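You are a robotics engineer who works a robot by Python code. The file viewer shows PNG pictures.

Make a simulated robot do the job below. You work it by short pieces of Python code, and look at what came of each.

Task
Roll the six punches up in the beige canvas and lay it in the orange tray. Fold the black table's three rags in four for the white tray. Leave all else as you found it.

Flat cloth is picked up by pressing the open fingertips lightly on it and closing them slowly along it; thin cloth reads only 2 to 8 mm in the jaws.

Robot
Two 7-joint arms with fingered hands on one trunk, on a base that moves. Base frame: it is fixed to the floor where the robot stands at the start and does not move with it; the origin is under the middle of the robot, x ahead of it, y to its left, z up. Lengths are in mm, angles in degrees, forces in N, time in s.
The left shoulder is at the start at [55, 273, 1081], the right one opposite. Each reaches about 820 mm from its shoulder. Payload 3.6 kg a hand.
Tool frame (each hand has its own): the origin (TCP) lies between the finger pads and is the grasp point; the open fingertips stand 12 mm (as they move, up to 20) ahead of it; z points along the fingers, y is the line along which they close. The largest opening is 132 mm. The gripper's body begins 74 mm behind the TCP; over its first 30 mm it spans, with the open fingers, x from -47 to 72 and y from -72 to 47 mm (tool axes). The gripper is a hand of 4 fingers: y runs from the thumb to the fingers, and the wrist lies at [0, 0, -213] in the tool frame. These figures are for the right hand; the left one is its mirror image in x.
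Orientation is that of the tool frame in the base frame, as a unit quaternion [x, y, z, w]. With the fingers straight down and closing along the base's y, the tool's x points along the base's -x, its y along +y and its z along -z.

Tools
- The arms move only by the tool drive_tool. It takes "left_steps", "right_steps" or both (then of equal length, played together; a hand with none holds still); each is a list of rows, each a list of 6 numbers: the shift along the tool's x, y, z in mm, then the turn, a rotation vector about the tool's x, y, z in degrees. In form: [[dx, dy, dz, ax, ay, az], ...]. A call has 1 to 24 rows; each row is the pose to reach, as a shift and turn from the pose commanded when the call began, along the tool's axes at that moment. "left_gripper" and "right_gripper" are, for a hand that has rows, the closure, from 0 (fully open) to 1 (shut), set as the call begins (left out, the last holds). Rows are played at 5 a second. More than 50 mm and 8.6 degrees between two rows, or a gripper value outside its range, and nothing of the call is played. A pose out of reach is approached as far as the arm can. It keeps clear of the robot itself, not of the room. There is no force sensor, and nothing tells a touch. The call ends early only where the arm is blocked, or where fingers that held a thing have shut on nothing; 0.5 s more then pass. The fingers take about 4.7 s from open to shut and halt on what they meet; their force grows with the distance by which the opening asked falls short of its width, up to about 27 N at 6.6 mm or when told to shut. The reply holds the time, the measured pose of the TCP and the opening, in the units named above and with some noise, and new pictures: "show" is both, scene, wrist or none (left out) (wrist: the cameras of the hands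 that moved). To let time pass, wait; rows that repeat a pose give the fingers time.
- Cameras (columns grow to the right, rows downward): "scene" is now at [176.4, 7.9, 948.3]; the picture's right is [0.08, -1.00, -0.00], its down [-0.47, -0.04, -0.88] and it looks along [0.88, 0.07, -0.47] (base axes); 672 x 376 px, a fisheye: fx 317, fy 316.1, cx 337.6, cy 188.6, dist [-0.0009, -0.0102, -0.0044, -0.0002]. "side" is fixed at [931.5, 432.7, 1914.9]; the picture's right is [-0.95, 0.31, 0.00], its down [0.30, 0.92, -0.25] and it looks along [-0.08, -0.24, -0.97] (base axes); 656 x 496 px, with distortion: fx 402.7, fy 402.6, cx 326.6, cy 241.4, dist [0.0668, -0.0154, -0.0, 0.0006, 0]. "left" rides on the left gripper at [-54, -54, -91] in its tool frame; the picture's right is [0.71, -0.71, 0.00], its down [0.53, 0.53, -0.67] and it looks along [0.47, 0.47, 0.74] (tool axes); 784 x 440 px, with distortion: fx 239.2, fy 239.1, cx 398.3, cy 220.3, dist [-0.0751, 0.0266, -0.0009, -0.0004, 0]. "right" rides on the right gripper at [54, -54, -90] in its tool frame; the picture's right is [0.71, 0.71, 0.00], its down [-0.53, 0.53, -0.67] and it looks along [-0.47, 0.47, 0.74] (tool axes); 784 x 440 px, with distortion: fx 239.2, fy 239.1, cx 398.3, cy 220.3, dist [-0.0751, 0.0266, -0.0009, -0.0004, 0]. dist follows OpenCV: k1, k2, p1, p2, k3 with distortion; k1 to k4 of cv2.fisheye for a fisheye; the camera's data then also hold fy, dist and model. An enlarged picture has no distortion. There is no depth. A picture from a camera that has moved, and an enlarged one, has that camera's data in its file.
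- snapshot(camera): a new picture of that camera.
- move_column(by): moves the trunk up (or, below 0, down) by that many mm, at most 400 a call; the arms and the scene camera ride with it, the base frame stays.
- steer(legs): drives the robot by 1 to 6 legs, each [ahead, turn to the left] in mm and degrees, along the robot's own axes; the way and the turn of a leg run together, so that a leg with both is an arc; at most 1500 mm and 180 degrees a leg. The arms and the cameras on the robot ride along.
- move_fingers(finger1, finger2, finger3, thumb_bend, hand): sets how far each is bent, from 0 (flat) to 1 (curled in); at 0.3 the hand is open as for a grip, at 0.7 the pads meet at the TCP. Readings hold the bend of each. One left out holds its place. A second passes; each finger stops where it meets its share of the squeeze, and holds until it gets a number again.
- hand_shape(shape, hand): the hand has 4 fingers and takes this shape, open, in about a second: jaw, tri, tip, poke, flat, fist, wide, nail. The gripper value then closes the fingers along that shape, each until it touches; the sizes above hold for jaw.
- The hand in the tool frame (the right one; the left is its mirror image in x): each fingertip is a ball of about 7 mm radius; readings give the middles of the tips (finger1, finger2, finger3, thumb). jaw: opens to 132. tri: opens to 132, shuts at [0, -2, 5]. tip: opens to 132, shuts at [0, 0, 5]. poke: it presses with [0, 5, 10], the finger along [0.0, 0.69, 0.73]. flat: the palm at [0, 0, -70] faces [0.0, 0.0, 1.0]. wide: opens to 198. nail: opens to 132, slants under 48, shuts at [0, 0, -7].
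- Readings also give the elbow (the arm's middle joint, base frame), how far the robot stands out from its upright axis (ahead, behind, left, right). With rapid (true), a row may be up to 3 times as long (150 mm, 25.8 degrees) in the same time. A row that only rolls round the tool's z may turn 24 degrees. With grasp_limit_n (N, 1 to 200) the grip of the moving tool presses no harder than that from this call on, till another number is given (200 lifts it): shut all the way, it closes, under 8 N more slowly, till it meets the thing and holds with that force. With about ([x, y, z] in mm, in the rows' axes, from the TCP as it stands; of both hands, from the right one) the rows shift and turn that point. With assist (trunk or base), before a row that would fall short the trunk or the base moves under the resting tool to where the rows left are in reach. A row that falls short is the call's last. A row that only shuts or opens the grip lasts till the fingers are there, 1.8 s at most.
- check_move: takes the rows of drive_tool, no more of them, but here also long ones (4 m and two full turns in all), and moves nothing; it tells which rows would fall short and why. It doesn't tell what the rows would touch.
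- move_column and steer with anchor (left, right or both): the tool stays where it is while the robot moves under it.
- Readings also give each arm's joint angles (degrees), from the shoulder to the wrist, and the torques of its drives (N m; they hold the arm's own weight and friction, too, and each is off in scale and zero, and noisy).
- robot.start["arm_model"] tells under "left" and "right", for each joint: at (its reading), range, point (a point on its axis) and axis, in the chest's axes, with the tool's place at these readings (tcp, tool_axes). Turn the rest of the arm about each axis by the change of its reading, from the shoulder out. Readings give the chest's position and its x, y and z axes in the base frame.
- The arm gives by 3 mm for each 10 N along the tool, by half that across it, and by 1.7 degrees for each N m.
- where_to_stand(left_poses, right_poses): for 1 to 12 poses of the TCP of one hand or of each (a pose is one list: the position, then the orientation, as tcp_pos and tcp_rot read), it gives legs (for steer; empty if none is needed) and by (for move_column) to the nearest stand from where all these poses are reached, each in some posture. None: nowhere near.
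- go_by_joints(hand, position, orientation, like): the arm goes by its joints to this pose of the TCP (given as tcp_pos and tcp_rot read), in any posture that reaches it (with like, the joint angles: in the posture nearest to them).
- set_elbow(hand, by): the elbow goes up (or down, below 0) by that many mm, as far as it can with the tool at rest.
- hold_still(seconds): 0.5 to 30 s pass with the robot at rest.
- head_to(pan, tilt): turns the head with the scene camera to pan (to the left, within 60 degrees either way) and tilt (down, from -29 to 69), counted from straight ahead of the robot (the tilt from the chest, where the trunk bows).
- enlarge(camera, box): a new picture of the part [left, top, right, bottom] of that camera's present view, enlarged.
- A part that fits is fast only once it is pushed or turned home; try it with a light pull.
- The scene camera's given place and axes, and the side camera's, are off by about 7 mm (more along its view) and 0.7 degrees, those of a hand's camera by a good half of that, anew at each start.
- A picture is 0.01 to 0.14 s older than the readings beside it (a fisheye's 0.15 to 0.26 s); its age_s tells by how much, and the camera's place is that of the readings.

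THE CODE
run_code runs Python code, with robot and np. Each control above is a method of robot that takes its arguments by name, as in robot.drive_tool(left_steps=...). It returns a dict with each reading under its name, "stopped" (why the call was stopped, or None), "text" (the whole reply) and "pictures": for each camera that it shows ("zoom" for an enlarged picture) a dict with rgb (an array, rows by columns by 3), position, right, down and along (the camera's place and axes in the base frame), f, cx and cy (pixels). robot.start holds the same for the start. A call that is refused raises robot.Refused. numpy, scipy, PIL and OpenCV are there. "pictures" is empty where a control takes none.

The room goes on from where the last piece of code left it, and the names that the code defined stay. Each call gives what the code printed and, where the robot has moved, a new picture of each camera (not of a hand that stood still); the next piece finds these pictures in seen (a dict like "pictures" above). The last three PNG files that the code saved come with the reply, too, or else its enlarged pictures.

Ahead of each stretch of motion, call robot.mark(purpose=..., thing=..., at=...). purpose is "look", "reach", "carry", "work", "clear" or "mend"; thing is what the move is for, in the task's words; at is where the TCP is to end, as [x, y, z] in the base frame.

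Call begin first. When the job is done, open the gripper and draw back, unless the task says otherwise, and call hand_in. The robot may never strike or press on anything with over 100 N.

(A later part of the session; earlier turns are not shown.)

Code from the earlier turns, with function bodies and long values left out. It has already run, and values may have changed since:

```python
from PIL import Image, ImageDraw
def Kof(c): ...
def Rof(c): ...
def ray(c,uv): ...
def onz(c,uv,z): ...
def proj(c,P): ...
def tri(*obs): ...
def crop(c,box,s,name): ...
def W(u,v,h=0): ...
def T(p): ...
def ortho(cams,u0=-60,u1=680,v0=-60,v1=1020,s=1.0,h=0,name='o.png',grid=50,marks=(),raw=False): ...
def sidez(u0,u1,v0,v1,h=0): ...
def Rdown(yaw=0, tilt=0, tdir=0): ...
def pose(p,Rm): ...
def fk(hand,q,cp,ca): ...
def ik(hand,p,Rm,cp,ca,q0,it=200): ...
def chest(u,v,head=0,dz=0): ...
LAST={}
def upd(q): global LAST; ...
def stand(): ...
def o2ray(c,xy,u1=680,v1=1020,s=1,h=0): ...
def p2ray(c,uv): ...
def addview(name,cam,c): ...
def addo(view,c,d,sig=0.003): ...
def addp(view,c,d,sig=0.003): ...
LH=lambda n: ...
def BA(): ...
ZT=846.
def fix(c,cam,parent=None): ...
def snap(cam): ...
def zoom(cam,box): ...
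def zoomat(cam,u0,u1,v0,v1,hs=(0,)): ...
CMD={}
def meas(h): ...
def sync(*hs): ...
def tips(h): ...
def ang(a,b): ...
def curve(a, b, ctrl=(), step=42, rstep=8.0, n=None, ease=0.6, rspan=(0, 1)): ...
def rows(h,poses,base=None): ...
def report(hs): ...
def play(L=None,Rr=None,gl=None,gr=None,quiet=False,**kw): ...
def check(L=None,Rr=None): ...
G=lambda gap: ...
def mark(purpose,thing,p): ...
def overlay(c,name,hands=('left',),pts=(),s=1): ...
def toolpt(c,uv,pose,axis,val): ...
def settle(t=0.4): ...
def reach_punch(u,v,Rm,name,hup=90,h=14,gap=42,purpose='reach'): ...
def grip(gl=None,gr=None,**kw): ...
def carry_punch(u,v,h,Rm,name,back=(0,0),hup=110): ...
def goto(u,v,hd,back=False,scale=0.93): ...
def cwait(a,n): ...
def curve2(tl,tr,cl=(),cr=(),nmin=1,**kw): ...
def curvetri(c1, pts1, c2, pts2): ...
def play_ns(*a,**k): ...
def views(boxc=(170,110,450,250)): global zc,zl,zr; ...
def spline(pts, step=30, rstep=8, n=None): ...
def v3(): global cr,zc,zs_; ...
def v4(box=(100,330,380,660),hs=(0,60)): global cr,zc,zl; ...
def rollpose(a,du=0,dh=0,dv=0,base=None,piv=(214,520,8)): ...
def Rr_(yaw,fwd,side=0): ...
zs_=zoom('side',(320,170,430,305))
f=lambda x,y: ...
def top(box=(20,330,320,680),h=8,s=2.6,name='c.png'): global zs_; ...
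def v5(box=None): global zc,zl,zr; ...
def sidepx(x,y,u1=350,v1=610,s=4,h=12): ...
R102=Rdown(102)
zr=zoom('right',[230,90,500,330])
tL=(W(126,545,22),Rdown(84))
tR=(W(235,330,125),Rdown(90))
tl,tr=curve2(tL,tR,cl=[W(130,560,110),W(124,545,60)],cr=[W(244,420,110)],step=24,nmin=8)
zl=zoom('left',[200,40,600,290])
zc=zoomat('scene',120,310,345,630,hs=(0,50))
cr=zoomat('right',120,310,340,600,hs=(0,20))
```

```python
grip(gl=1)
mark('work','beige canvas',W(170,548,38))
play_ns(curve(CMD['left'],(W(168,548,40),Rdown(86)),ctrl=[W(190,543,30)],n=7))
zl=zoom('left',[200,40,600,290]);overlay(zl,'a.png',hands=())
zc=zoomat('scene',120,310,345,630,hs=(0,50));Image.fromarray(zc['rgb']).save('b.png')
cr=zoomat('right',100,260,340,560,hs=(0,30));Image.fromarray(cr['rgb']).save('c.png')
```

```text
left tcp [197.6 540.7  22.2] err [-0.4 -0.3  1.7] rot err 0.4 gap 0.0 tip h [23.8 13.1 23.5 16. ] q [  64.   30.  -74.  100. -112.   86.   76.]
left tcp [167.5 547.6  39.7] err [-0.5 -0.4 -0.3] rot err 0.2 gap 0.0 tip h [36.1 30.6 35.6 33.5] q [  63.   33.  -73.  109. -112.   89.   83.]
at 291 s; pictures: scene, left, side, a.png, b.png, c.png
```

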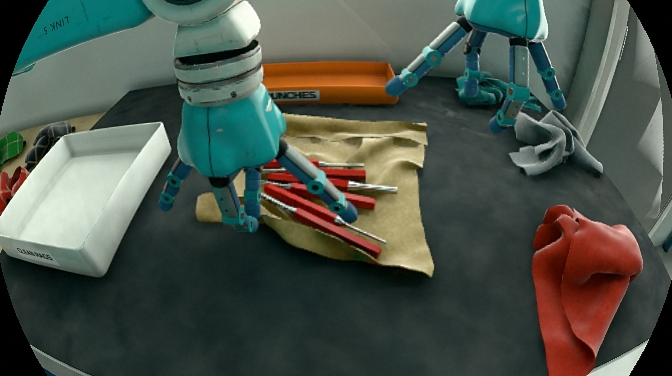

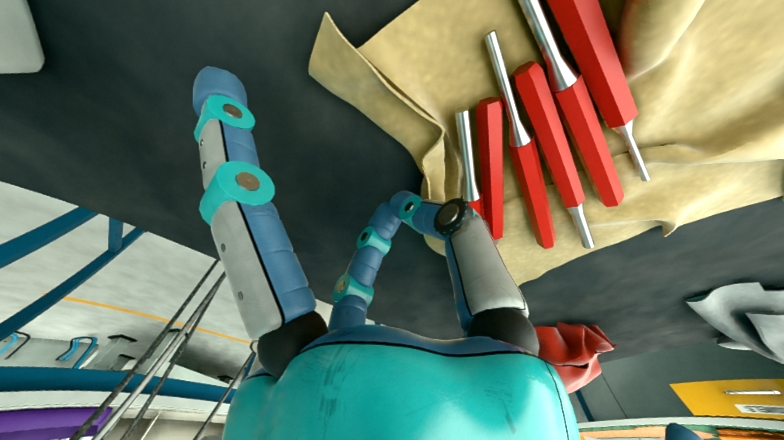

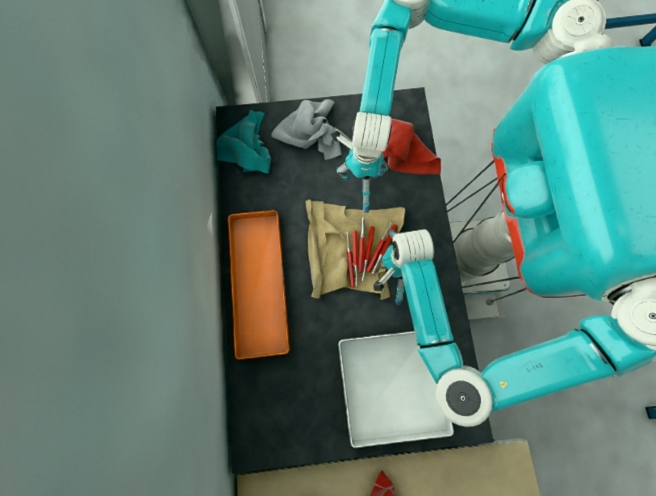

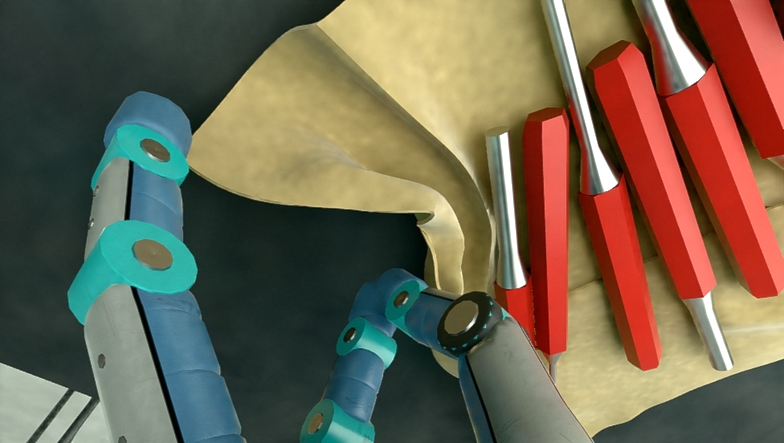

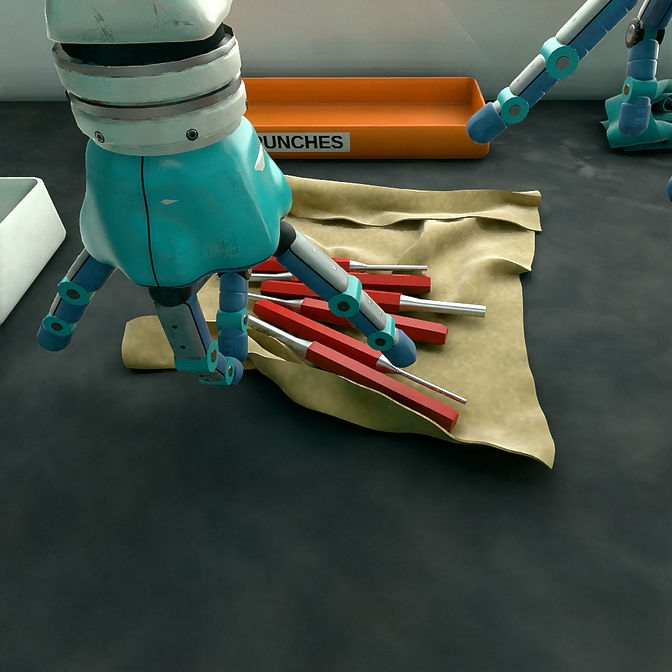

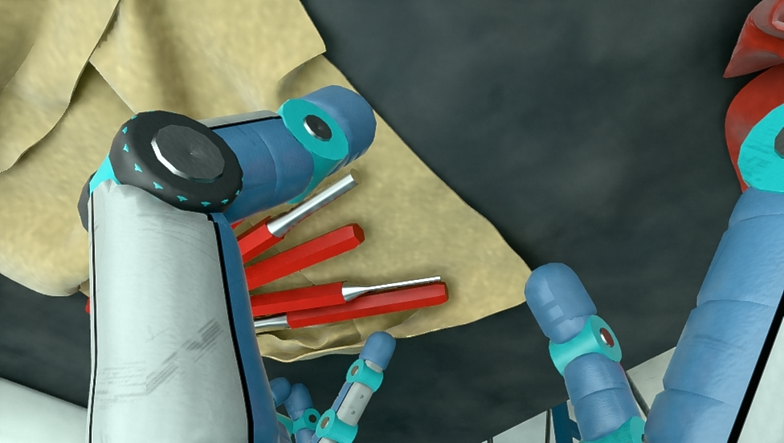

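```python
cl=snap('left');overlay(cl,'a.png',hands=(),s=2)
top((90,310,340,660),h=8,s=3.4,name='c.png')
for n,a,b in [('R corner',(552,467),(528,298)),('P6 butt',(457,422),(447,292)),('P5 tip',(466,402),(440,279))]:
    P,e=tri((zc,a),(cr,b));print(n,T(P),e)
zc2=zoomat('scene',150,230,540,650,hs=(0,40));Image.fromarray(zc2['rgb']).save('b.png')
```

```text
R corner [113.8 394.6  20. ] [7.2, 7.2]
P6 butt [144.6 431.7  11.1] [3.8, 3.8]
P5 tip [155.9 425.6  13.2] [3.6, 3.6]
at 291 s; pictures: a.png, c.png, b.png
```

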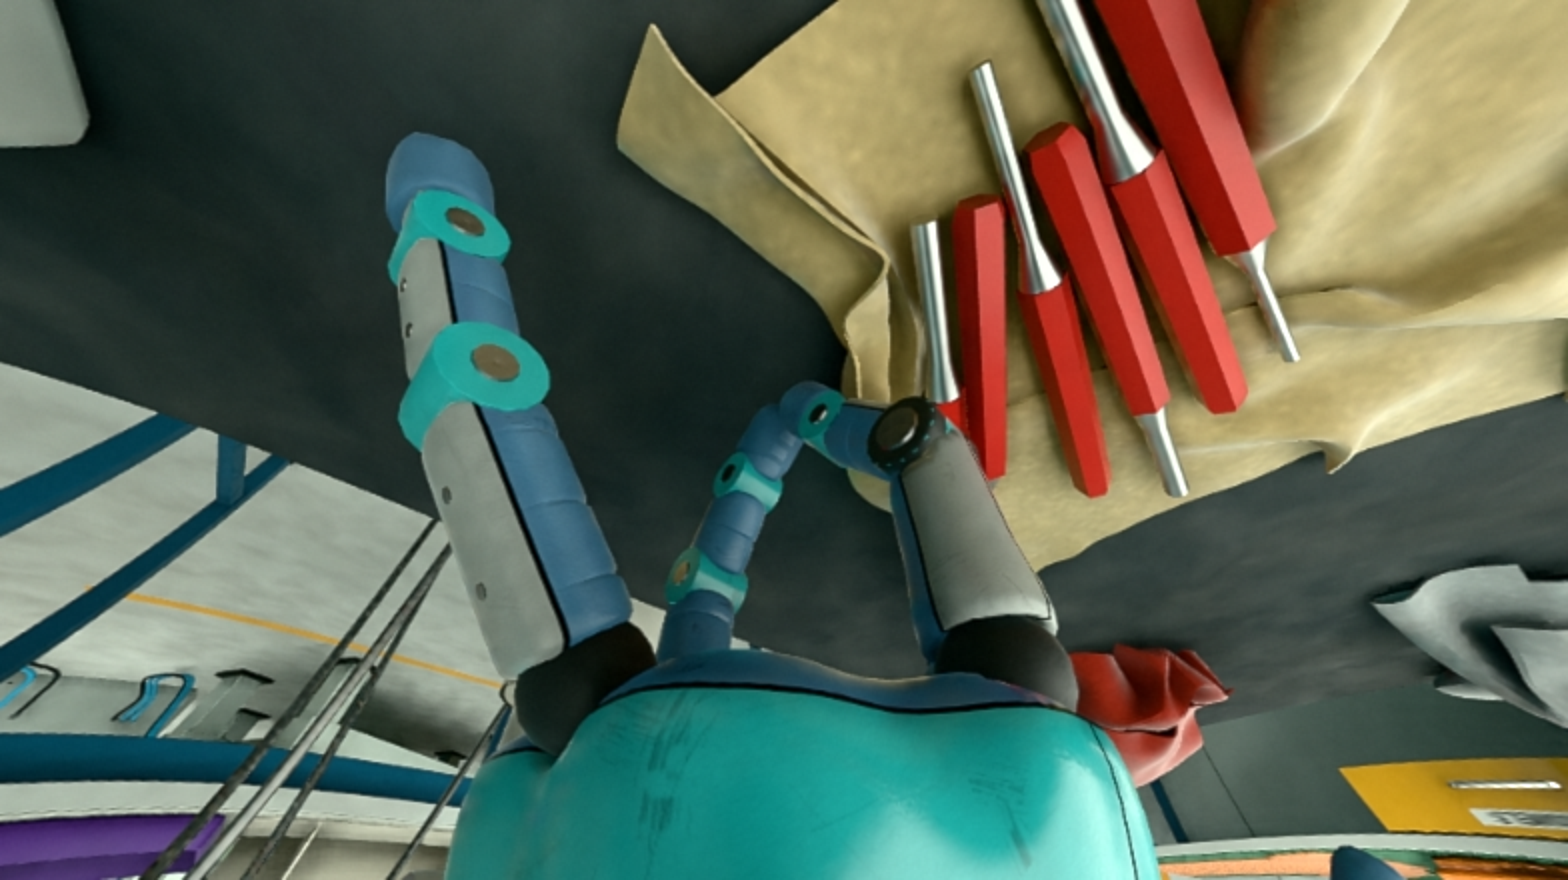

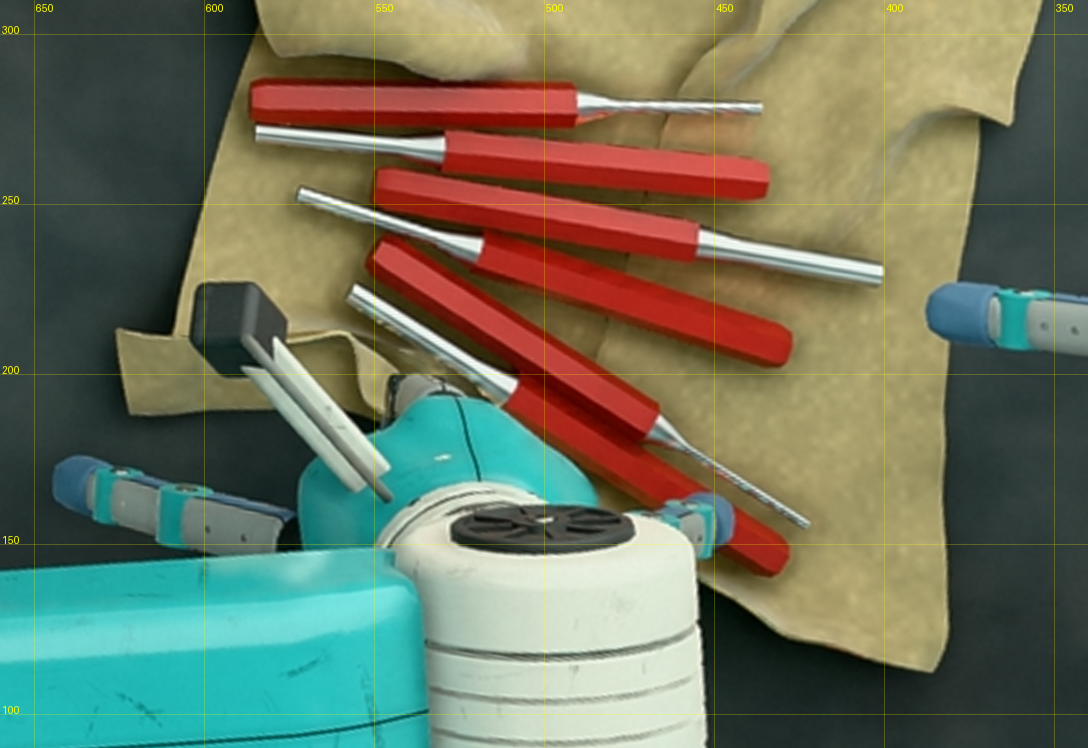

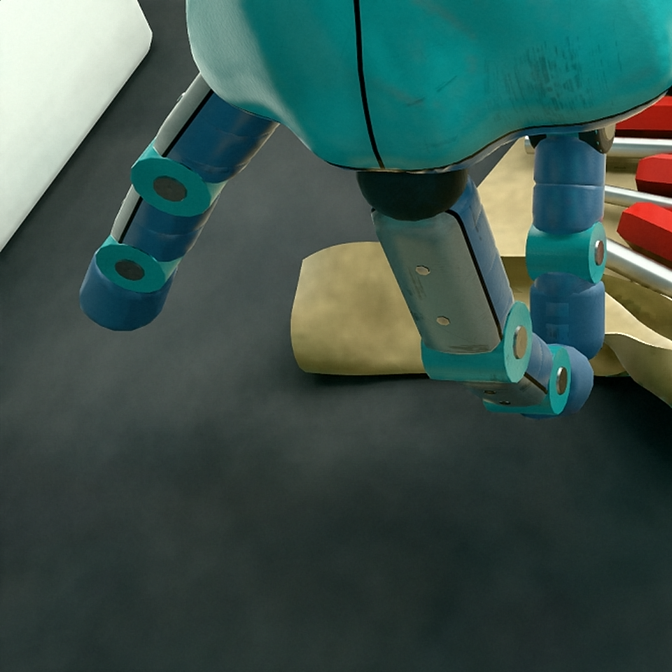

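```python
for n,a,b in [('corner',(327,12.5),(302,260)),('fold',(310,72),(292,340)),('foot',(312,76),(300,369))]:
    P,e=tri((cl,a),(zc2,b));print(n,T(P),e)
P,e=tri((cl,(327,12.5)),(zs_,sidepx(117,329,310,660,3.4,8)));print('corner',T(P),e)
for px in [(327,12.5),(358,49),(400,88),(442,128),(424,160),(310,74),(360,113)]:
    print(px,[T(onz(cl,px,ZT+h)).round(0) for h in (8,20,30)])
zl=zoom('left',[290,0,470,200]);Image.fromarray(zl['rgb']).save('a.png')
```

```text
corner [209.9 620.8  19.4] [1.2, 1.2]
fold [187.  616.6  15.5] [1.1, 1.1]
foot [183.9 615.9   8.9] [1.0, 1.0]
corner [208.9 624.1  -5.9] [2.3, 2.3]
(327, 12.5) [array([209., 622.,   8.]), array([210., 620.,  20.]), array([212., 618.,  30.])]
(358, 49) [array([207., 605.,   8.]), array([209., 604.,  20.]), array([210., 604.,  30.])]
(400, 88) [array([207., 581.,   8.]), array([209., 582.,  20.]), array([210., 584.,  30.])]
(442, 128) [array([207., 551.,   8.]), array([209., 556.,  20.]), array([211., 560.,  30.])]
(424, 160) [array([187., 545.,   8.]), array([191., 550.,  20.]), array([195., 555.,  30.])]
(310, 74) [array([184., 616.,   8.]), array([188., 615.,  20.]), array([192., 613.,  30.])]
(360, 113) [array([185., 588.,   8.]), array([189., 589.,  20.]), array([192., 590.,  30.])]
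at 291 s; pictures: a.png
```

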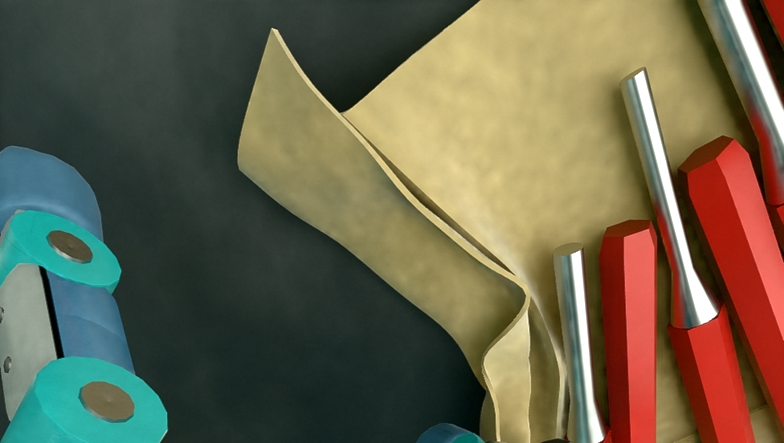

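```python
R86=Rdown(88)
tL=(W(272,603,20),R86);tR=(W(98,441,44),Rdown(84))
tl,tr=curve2(tL,tR,cl=[W(190,565,70),W(272,608,75),W(272,605,40)],cr=[W(130,400,130),W(98,441,90)],step=26,nmin=10)
check(tl,tr)
mark('reach','far punches',tL[0])
play_ns(tl,tr,gl=G(3))
mark('work','far punches',W(272,573,20))
play_ns(curve(CMD['left'],(W(272,573,19.5),R86),n=5))
zr=zoom('right',[230,70,500,290]);overlay(zr,'a.png',hands=('right',))
ortho(zr,70,200,370,500,6,7,'b.png',grid=10,marks=[T(p) for p in tips('right')])
top((90,310,340,660),h=8,s=3.4,name='c.png')
```

```text
every row is in reach
left fingertips at the last pose, as now bent (base frame): [[830.0, 427.0, 869.0], [803.0, 343.0, 860.0], [788.0, 256.0, 870.0], [813.0, 341.0, 862.0]]
right fingertips at the last pose, as now bent (base frame): [[577.0, 129.0, 898.0], [573.0, 231.0, 884.0], [635.0, 308.0, 897.0], [638.0, 209.0, 885.0]]
left tcp [271.7 602.8  19.6] err [-0.3 -0.2 -0.4] rot err 0.3 gap 3.2 tip h [29.8 13.9 29.4 14.8] q [  64.   36.  -71.   88. -108.   83.   62.]
right tcp [ 97.8 441.2  44.2] err [-0.2  0.2  0.2] rot err 0.3 gap 54.8 tip h [51.8 38.  50.1 38.9] q [  79.   23.  -88.  113. -106.   78.  112.]
left tcp [272.1 572.9  19.5] err [ 0.1 -0.1  0. ] rot err 0.3 gap 3.2 tip h [29.7 13.8 29.3 14.7] q [  65.   31.  -71.   85. -109.   84.   64.]
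at 295 s; pictures: scene, right, left, side, a.png, b.png, c.png
```

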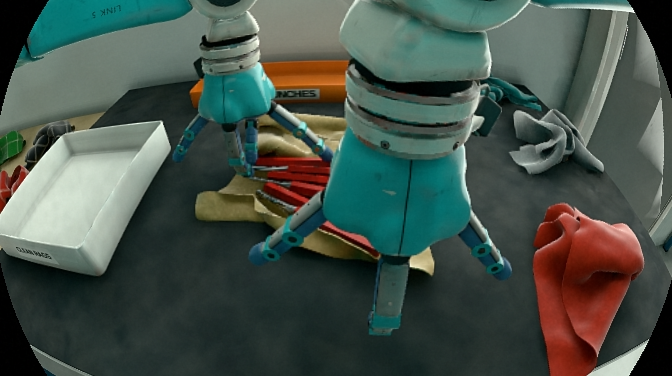

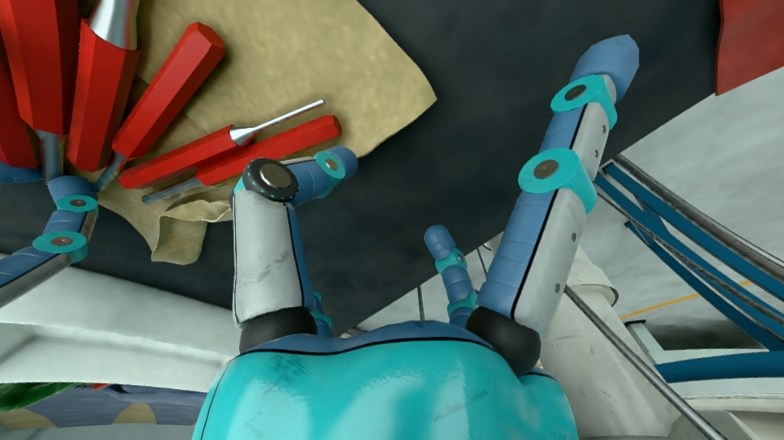

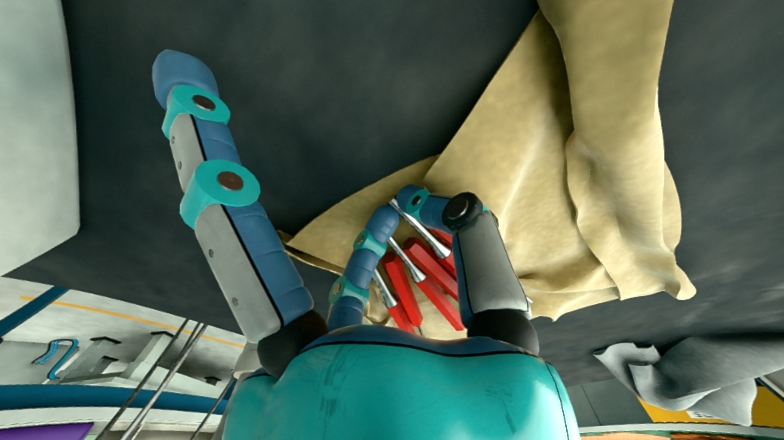

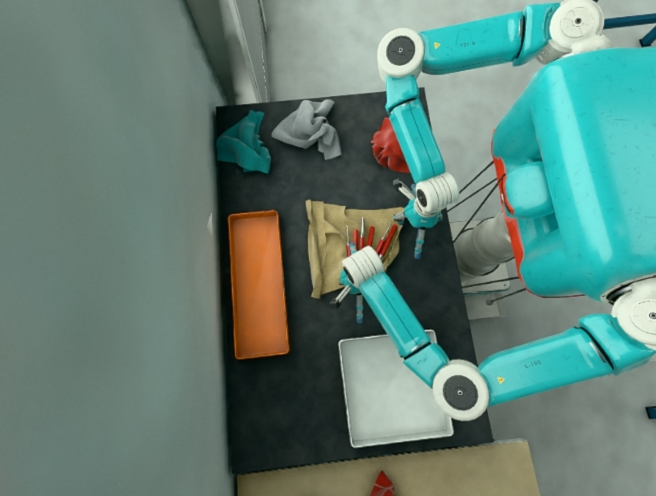

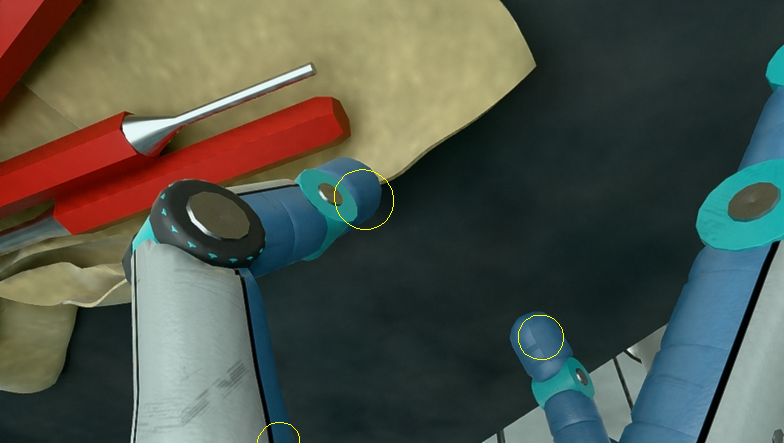

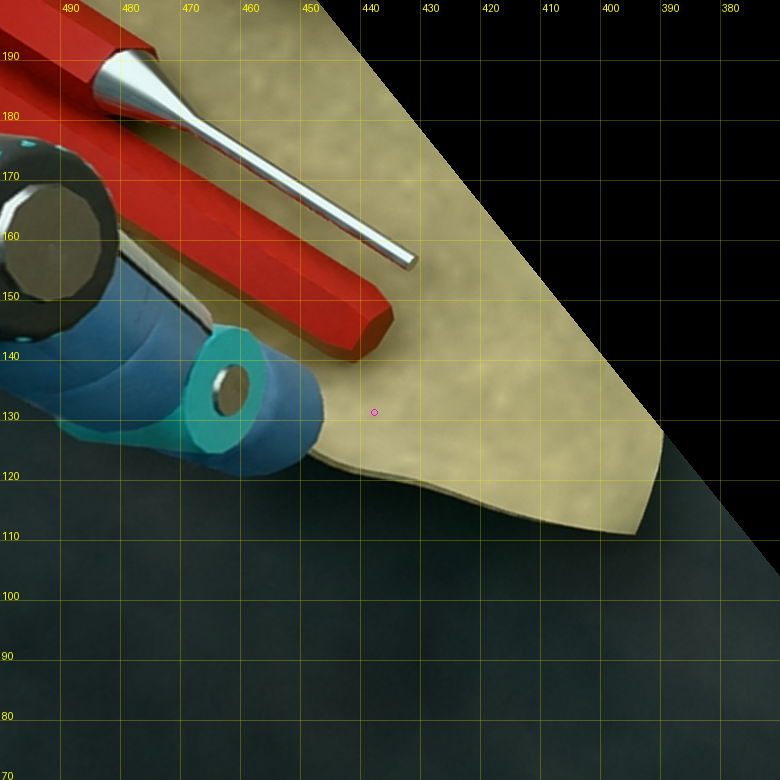

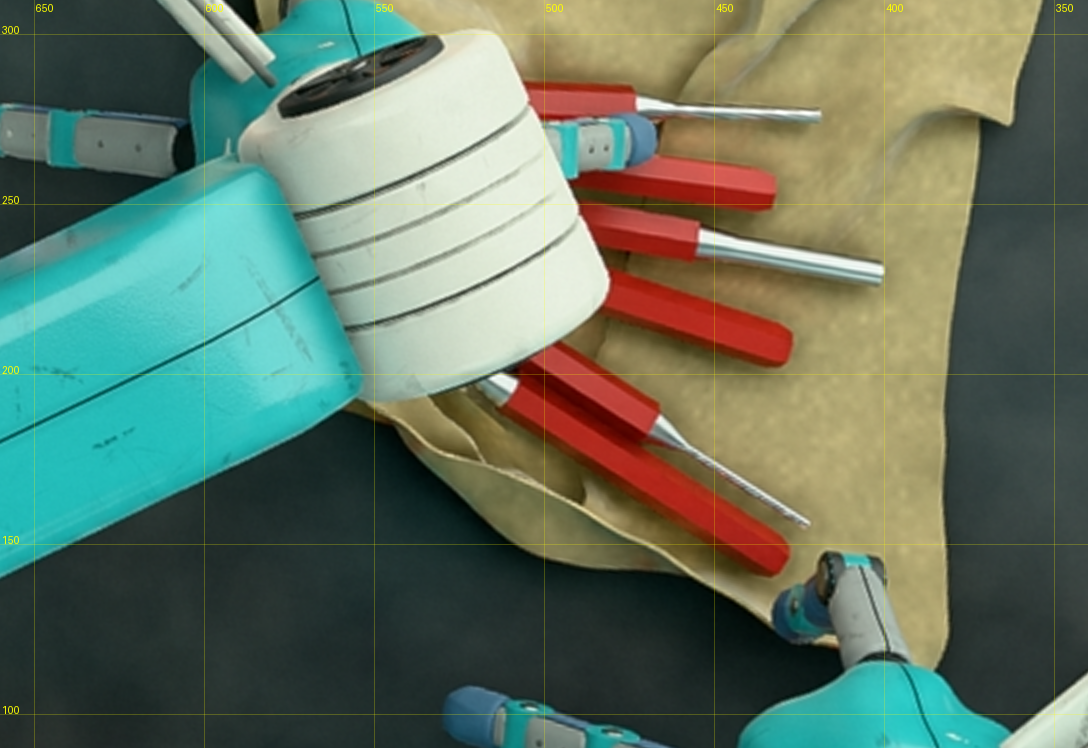

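```python
R84=Rdown(84)
tr=curve(CMD['right'],(W(98,455,18.3),R84),ctrl=[W(98,455,35)],n=4)
play_ns([CMD['left']]*4,tr,gl=1)
mark('work','punches',W(154,444,18.3))
tr=curve(CMD['right'],(W(154,444,18.5),R84),n=10)
tl=curve(CMD['left'],(W(271,558,21),R86),n=4)
play_ns(tl,tr)
mark('reach','beige canvas corners',W(195,603,19))
play_ns([CMD['left']]*2,gl=G(11))
tL=(W(194,603,46),Rdown(90));tR=(W(140,409,36),Rdown(88))
tl,tr=curve2(tL,tR,cl=[W(272,562,75),W(230,600,75)],cr=[W(150,440,42)],step=20,nmin=8)
play_ns(tl,tr,gl=G(36))
v5()
top((90,330,340,660),h=8,s=3.2,name='c.png')
```

```text
left tcp [271.8 573.   20.9] err [-0.2 -0.   1.4] rot err 0.3 gap 0.0 tip h [26.  16.1 26.1 15.6] q [  66.   31.  -71.   86. -108.   84.   64.]
right tcp [ 97.8 455.3  18.4] err [-0.2  0.3  0.1] rot err 0.2 gap 54.8 tip h [26.1 12.1 24.2 13.2] q [  77.   19.  -90.  108. -108.   77.  112.]
left tcp [270.3 558.   21.2] err [-0.7  0.   0.2] rot err 0.3 gap 0.0 tip h [25.  15.5 24.3 15.9] q [  66.   29.  -71.   84. -109.   84.   65.]
right tcp [154.3 444.1  18.9] err [0.3 0.1 0.4] rot err 0.3 gap 55.2 tip h [26.5 12.7 24.8 13.6] q [  77.   22.  -88.  100. -104.   75.  100.]
left tcp [270.5 558.   20.6] err [-0.5 -0.  -0.4] rot err 0.3 gap 11.2 tip h [26.7 15.9 30.  14.6] q [  66.   29.  -71.   84. -109.   84.   65.]
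left tcp [193.7 602.9  46.5] err [-0.3 -0.1  0.5] rot err 0.3 gap 35.2 tip h [52.4 40.9 56.1 40.6] q [  62.   42.  -70.  110. -110.   88.   79.]
right tcp [140.1 409.6  36.2] err [0.1 0.6 0.2] rot err 0.4 gap 54.4 tip h [43.8 29.8 42.1 30.5] q [  78.   29.  -89.  109. -105.   75.   99.]
at 302 s; pictures: scene, right, left, side, a.png, b.png, c.png
```

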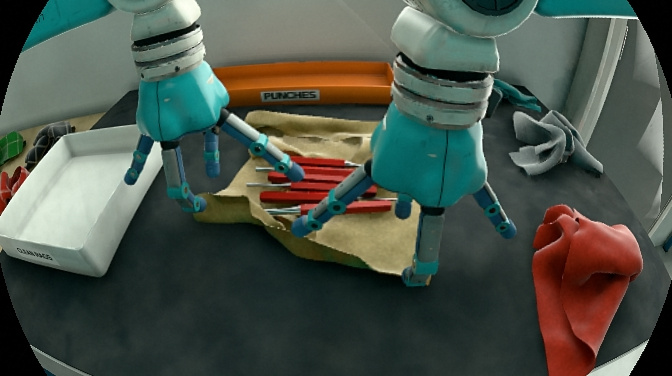

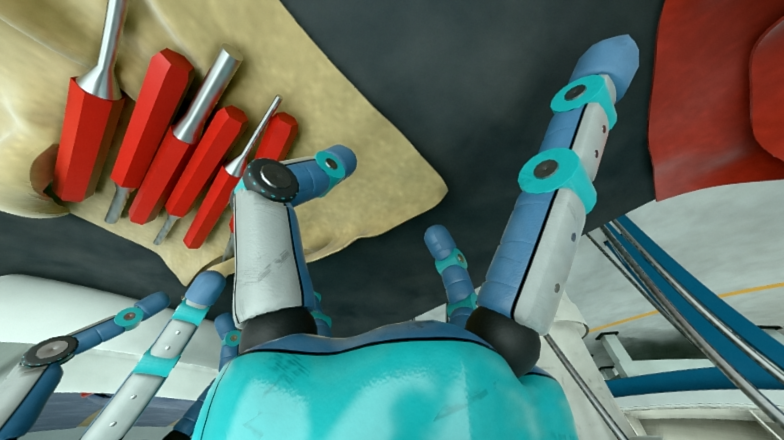

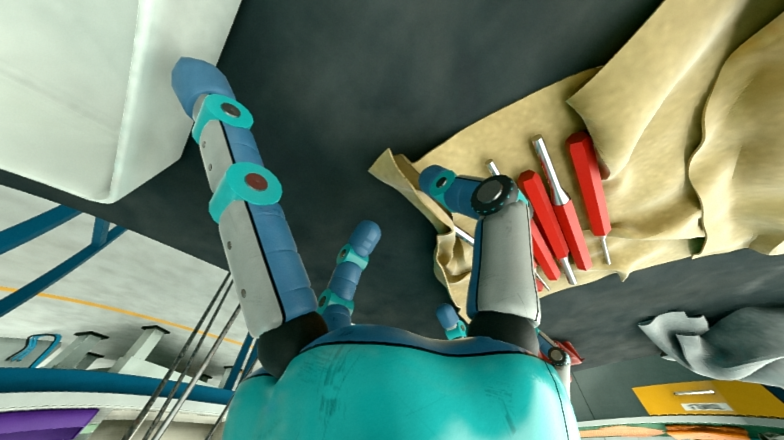

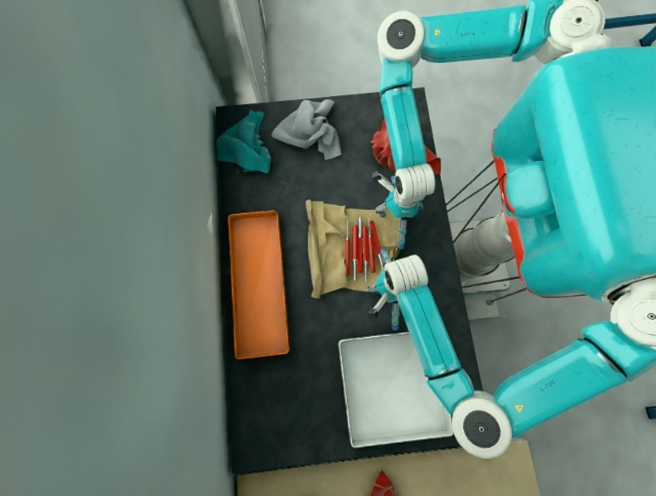

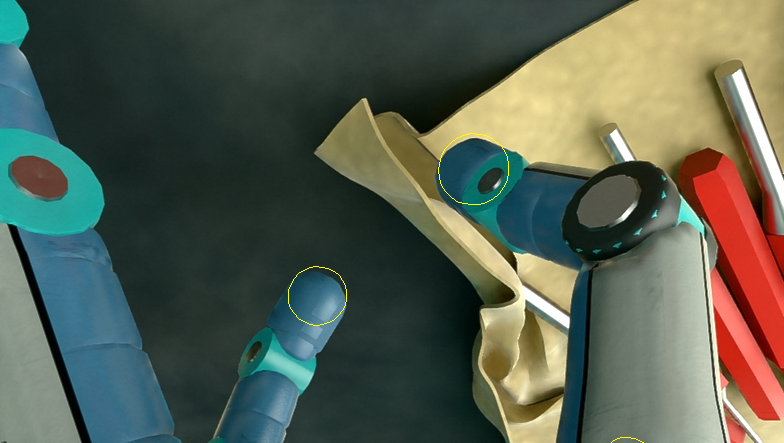

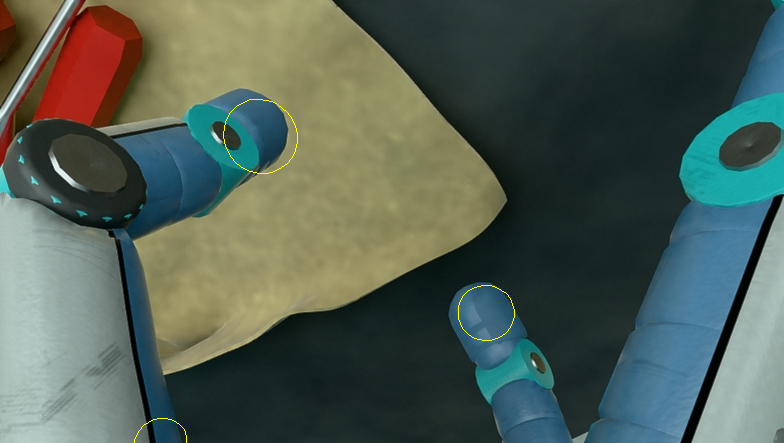

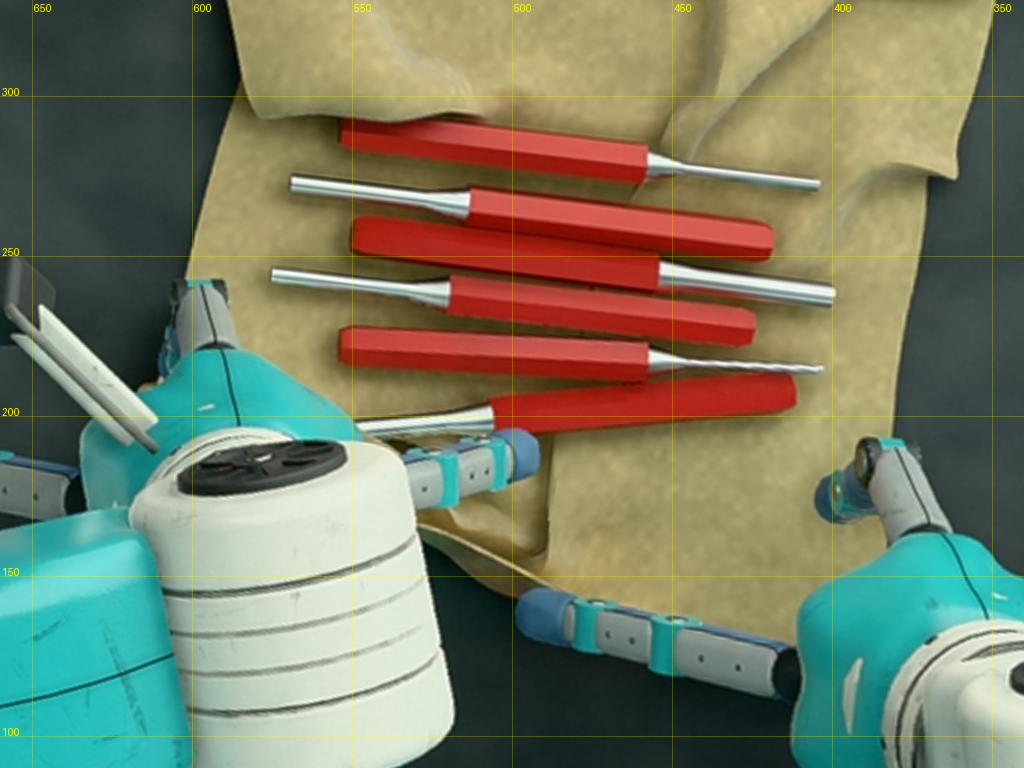

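```python
tl,tr=curve2((W(193,603,17.5),Rdown(90)),(W(140,409,12.5),Rdown(88)),nmin=5)
play_ns(tl,tr)
tl,tr=curve2((W(194,603,17.5),Rdown(90)),(W(155,409,12.5),Rdown(88)),nmin=6)
play_ns(tl+[tl[-1]]*5,tr+[tr[-1]]*5,gl=1,gr=1)
tl,tr=curve2((W(188,608,36),Rdown(90)),(W(157,405,34),Rdown(88)),nmin=6)
mark('work','beige canvas',W(188,608,36))
play_ns(tl,tr)
v5((100,300,360,640))
```

```text
left tcp [192.4 602.6  18.2] err [-0.6 -0.4  0.7] rot err 0.3 gap 35.6 tip h [24.1 12.6 27.8 13.5] q [  59.   40.  -72.  108. -113.   85.   78.]
right tcp [140.7 409.6  16.3] err [0.7 0.6 3.8] rot err 0.5 gap 56.0 tip h [23.7 10.6 22.4 11.7] q [  76.   28.  -91.  107. -107.   74.   99.]
left tcp [192.4 602.6  19.2] err [-1.6 -0.4  1.7] rot err 0.3 gap 0.0 tip h [16.6 11.7 19.4 15.3] q [  59.   40.  -72.  108. -112.   85.   78.]
right tcp [155.2 409.5  15.7] err [0.2 0.5 3.2] rot err 0.5 gap 9.6 tip h [12.8 15.4 13.2 11.4] q [  76.   28.  -90.  104. -106.   73.   96.]
left tcp [187.2 607.4  36.3] err [-0.8 -0.6  0.3] rot err 0.2 gap 0.0 tip h [33.9 28.8 32.3 32.4] q [  60.   42.  -71.  111. -111.   87.   79.]
right tcp [156.6 405.4  33.9] err [-0.4  0.4 -0.1] rot err 0.3 gap 9.2 tip h [32.6 32.6 30.6 29.1] q [  78.   30.  -89.  106. -104.   75.   96.]
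at 308 s; pictures: scene, right, left, side, a.png, b.png, c.png
```

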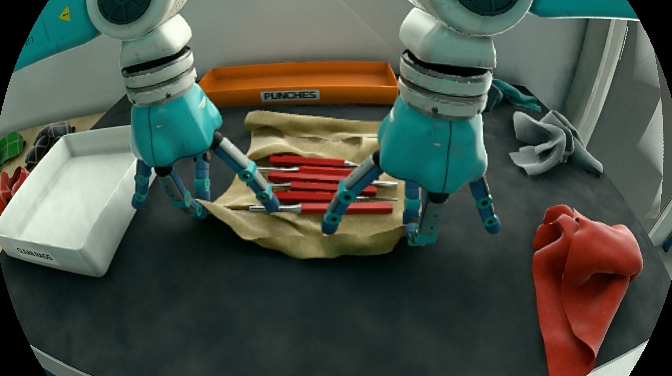

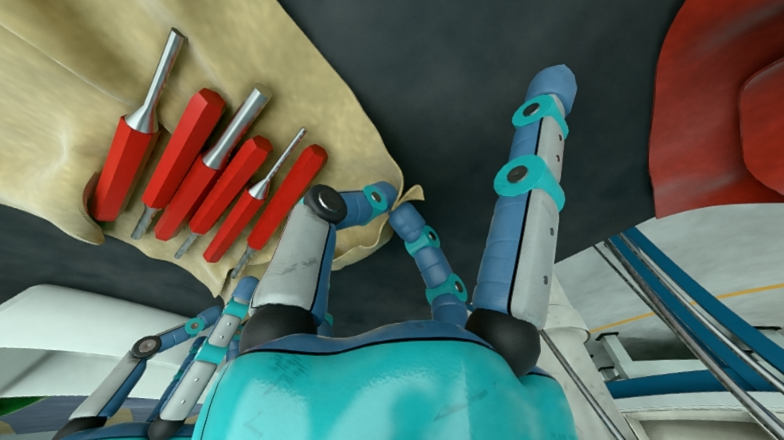

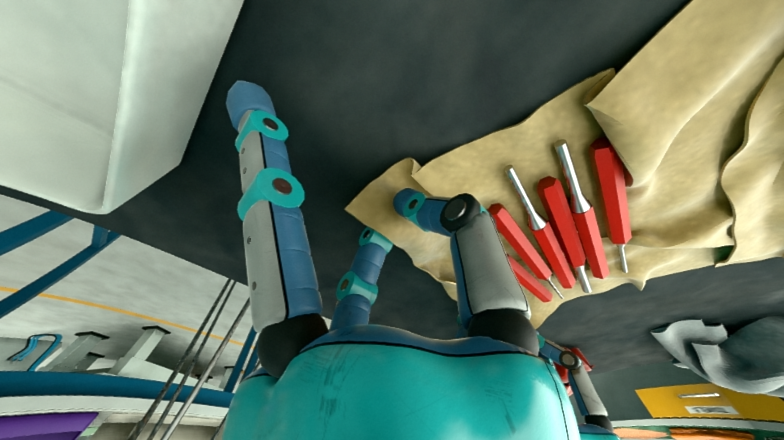

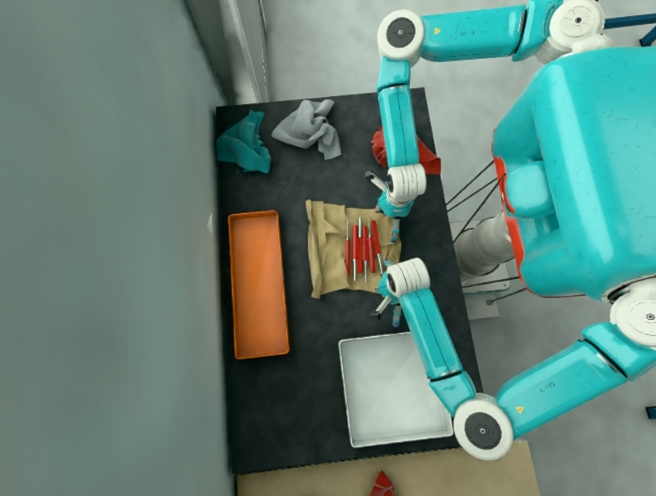

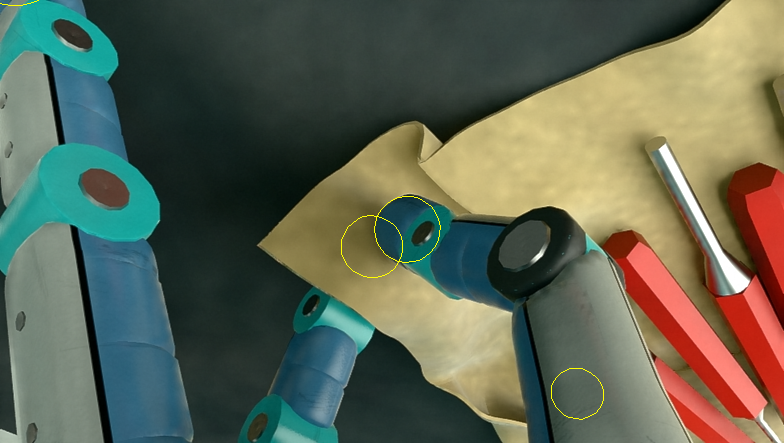

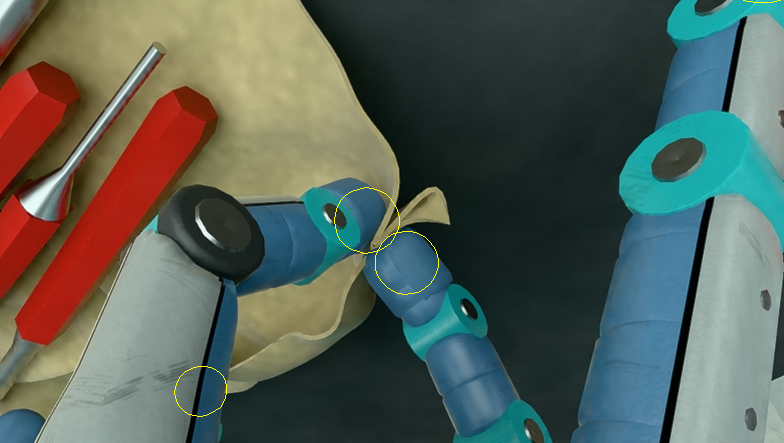

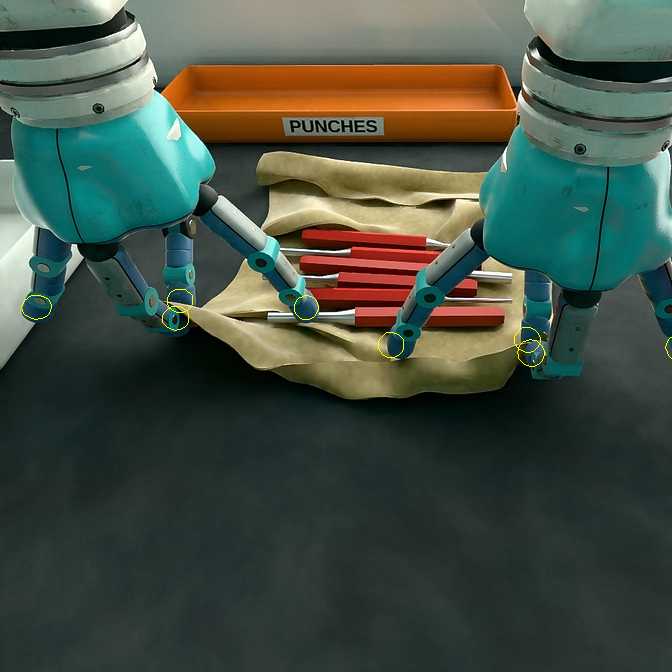

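```python
RLo=Rdown(90,12,-90);RRo=Rdown(90,12,90)
tl,tr=curve2((W(150,615,38),RLo),(W(160,374,38),RRo),cl=[W(160,610,38)],nmin=8)
play_ns(tl,tr)
print(LAST['left_joint torques'],LAST['right_joint torques'])
zc=zoomat('scene',100,330,350,640,hs=(0,50));Image.fromarray(zc['rgb']).save('b.png')
top((90,330,320,660),h=8,s=3.0,name='c.png')
```

```text
left tcp [149.8 613.7  38.3] err [-0.2 -1.3  0.3] rot err 0.3 gap 0.0 tip h [19.  31.  49.8 34.5] q [  52.   51.  -66.  122. -111.   77.   78.]
right tcp [159.9 375.2  38.1] err [-0.1  1.2  0.1] rot err 0.4 gap 9.2 tip h [19.7 36.8 50.8 33.3] q [  72.   42.  -86.  114. -106.   64.   87.]
[12.49, 7.0, 5.45, 1.25, -0.14, 0.51, 0.18] [12.79, 5.46, 4.06, -0.15, 0.17, 0.4, 0.1]
at 310 s; pictures: scene, right, left, side, b.png, c.png
```

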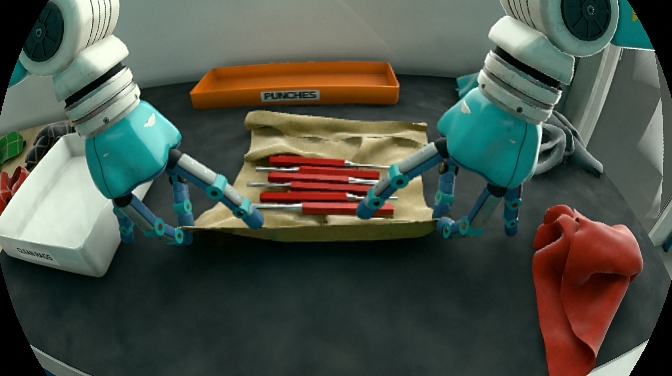

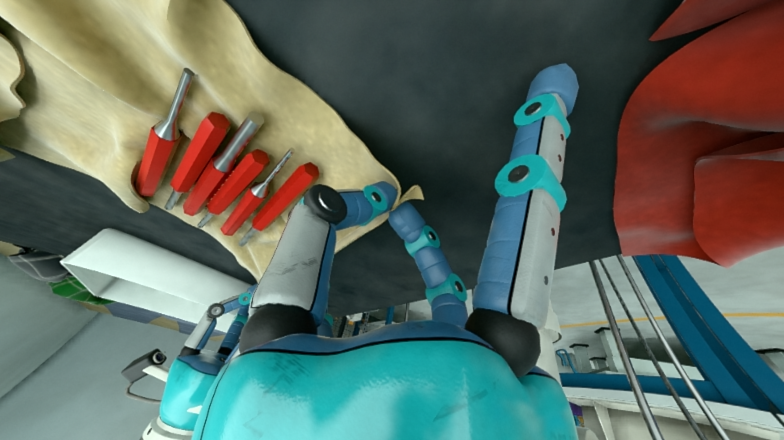

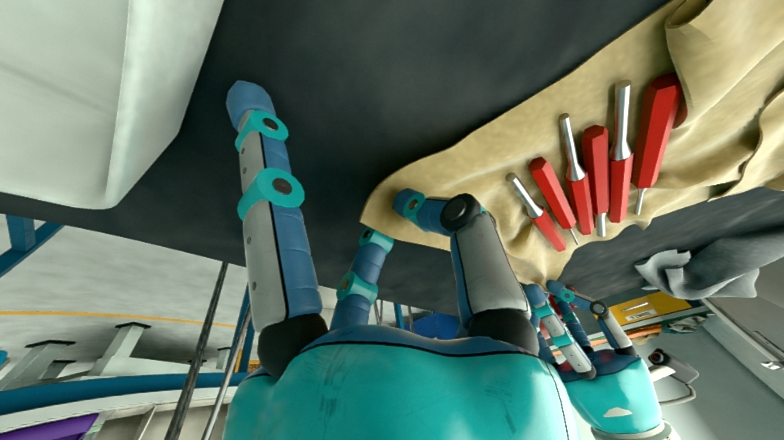

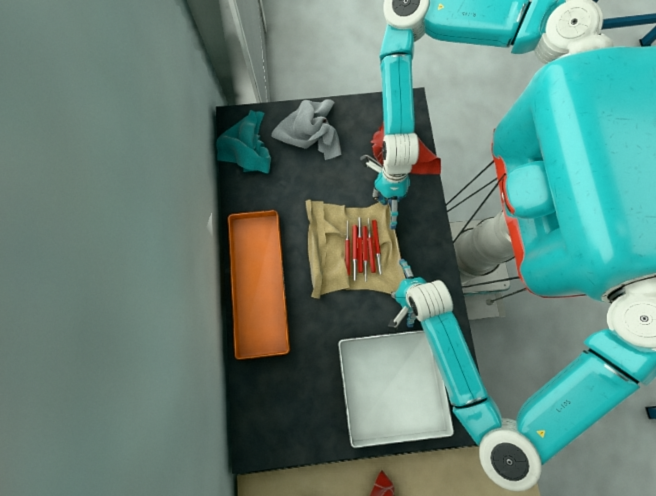

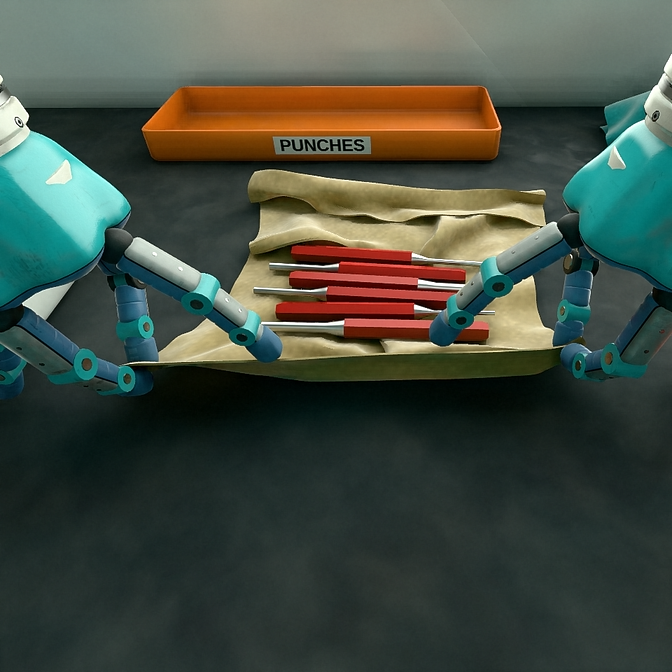

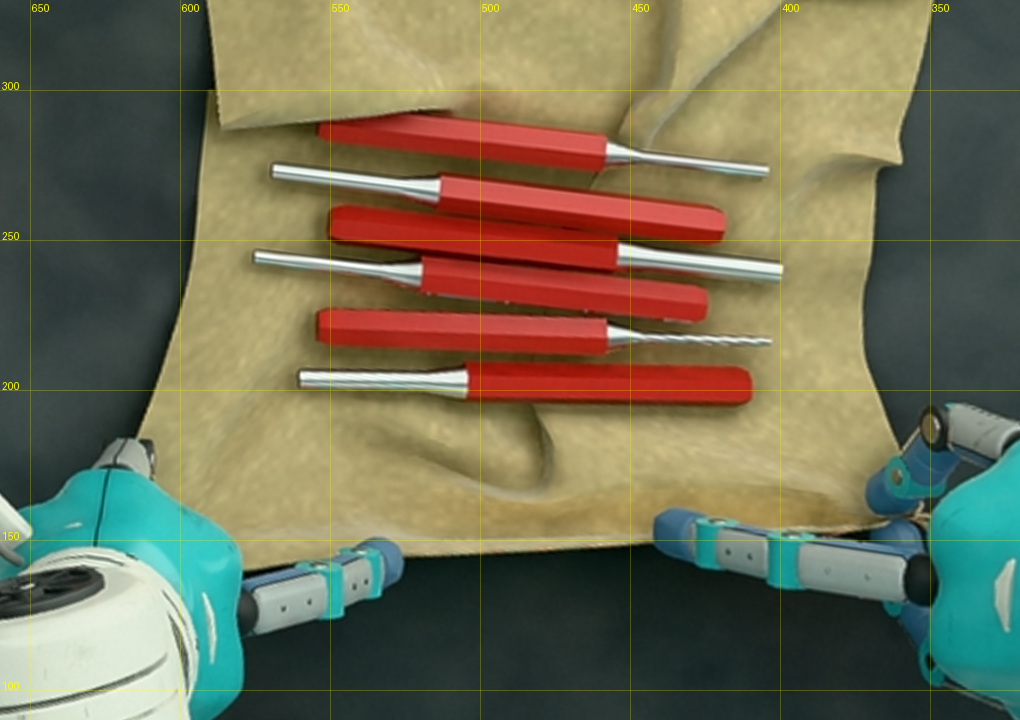

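```python
tl,tr=curve2((W(236,614,34),RLo),(W(233,375,34),RRo),cl=[W(165,615,62),W(215,615,62)],cr=[W(172,374,60),W(212,374,60)],step=14)
mark('work','beige canvas',W(236,614,34))
play_ns(tl,tr)
zc=zoomat('scene',150,330,350,640,hs=(0,50));Image.fromarray(zc['rgb']).save('b.png')
top((120,360,320,660),h=12,s=3.0,name='c.png')
cr=snap('right');overlay(cr,'a.png',hands=(),s=2)
```

```text
left tcp [235.  612.7  33.5] err [-1.  -1.3 -0.5] rot err 0.3 gap 0.0 tip h [14.4 26.2 44.9 29.7] q [  57.   46.  -66.  102. -105.   75.   65.]
right tcp [232.9 375.9  34.2] err [-0.1  0.9  0.2] rot err 0.4 gap 9.2 tip h [15.7 32.9 47.  29.4] q [ 73.  39. -84.  98. -98.  63.  72.]
at 312 s; pictures: scene, right, left, side, b.png, c.png, a.png
```

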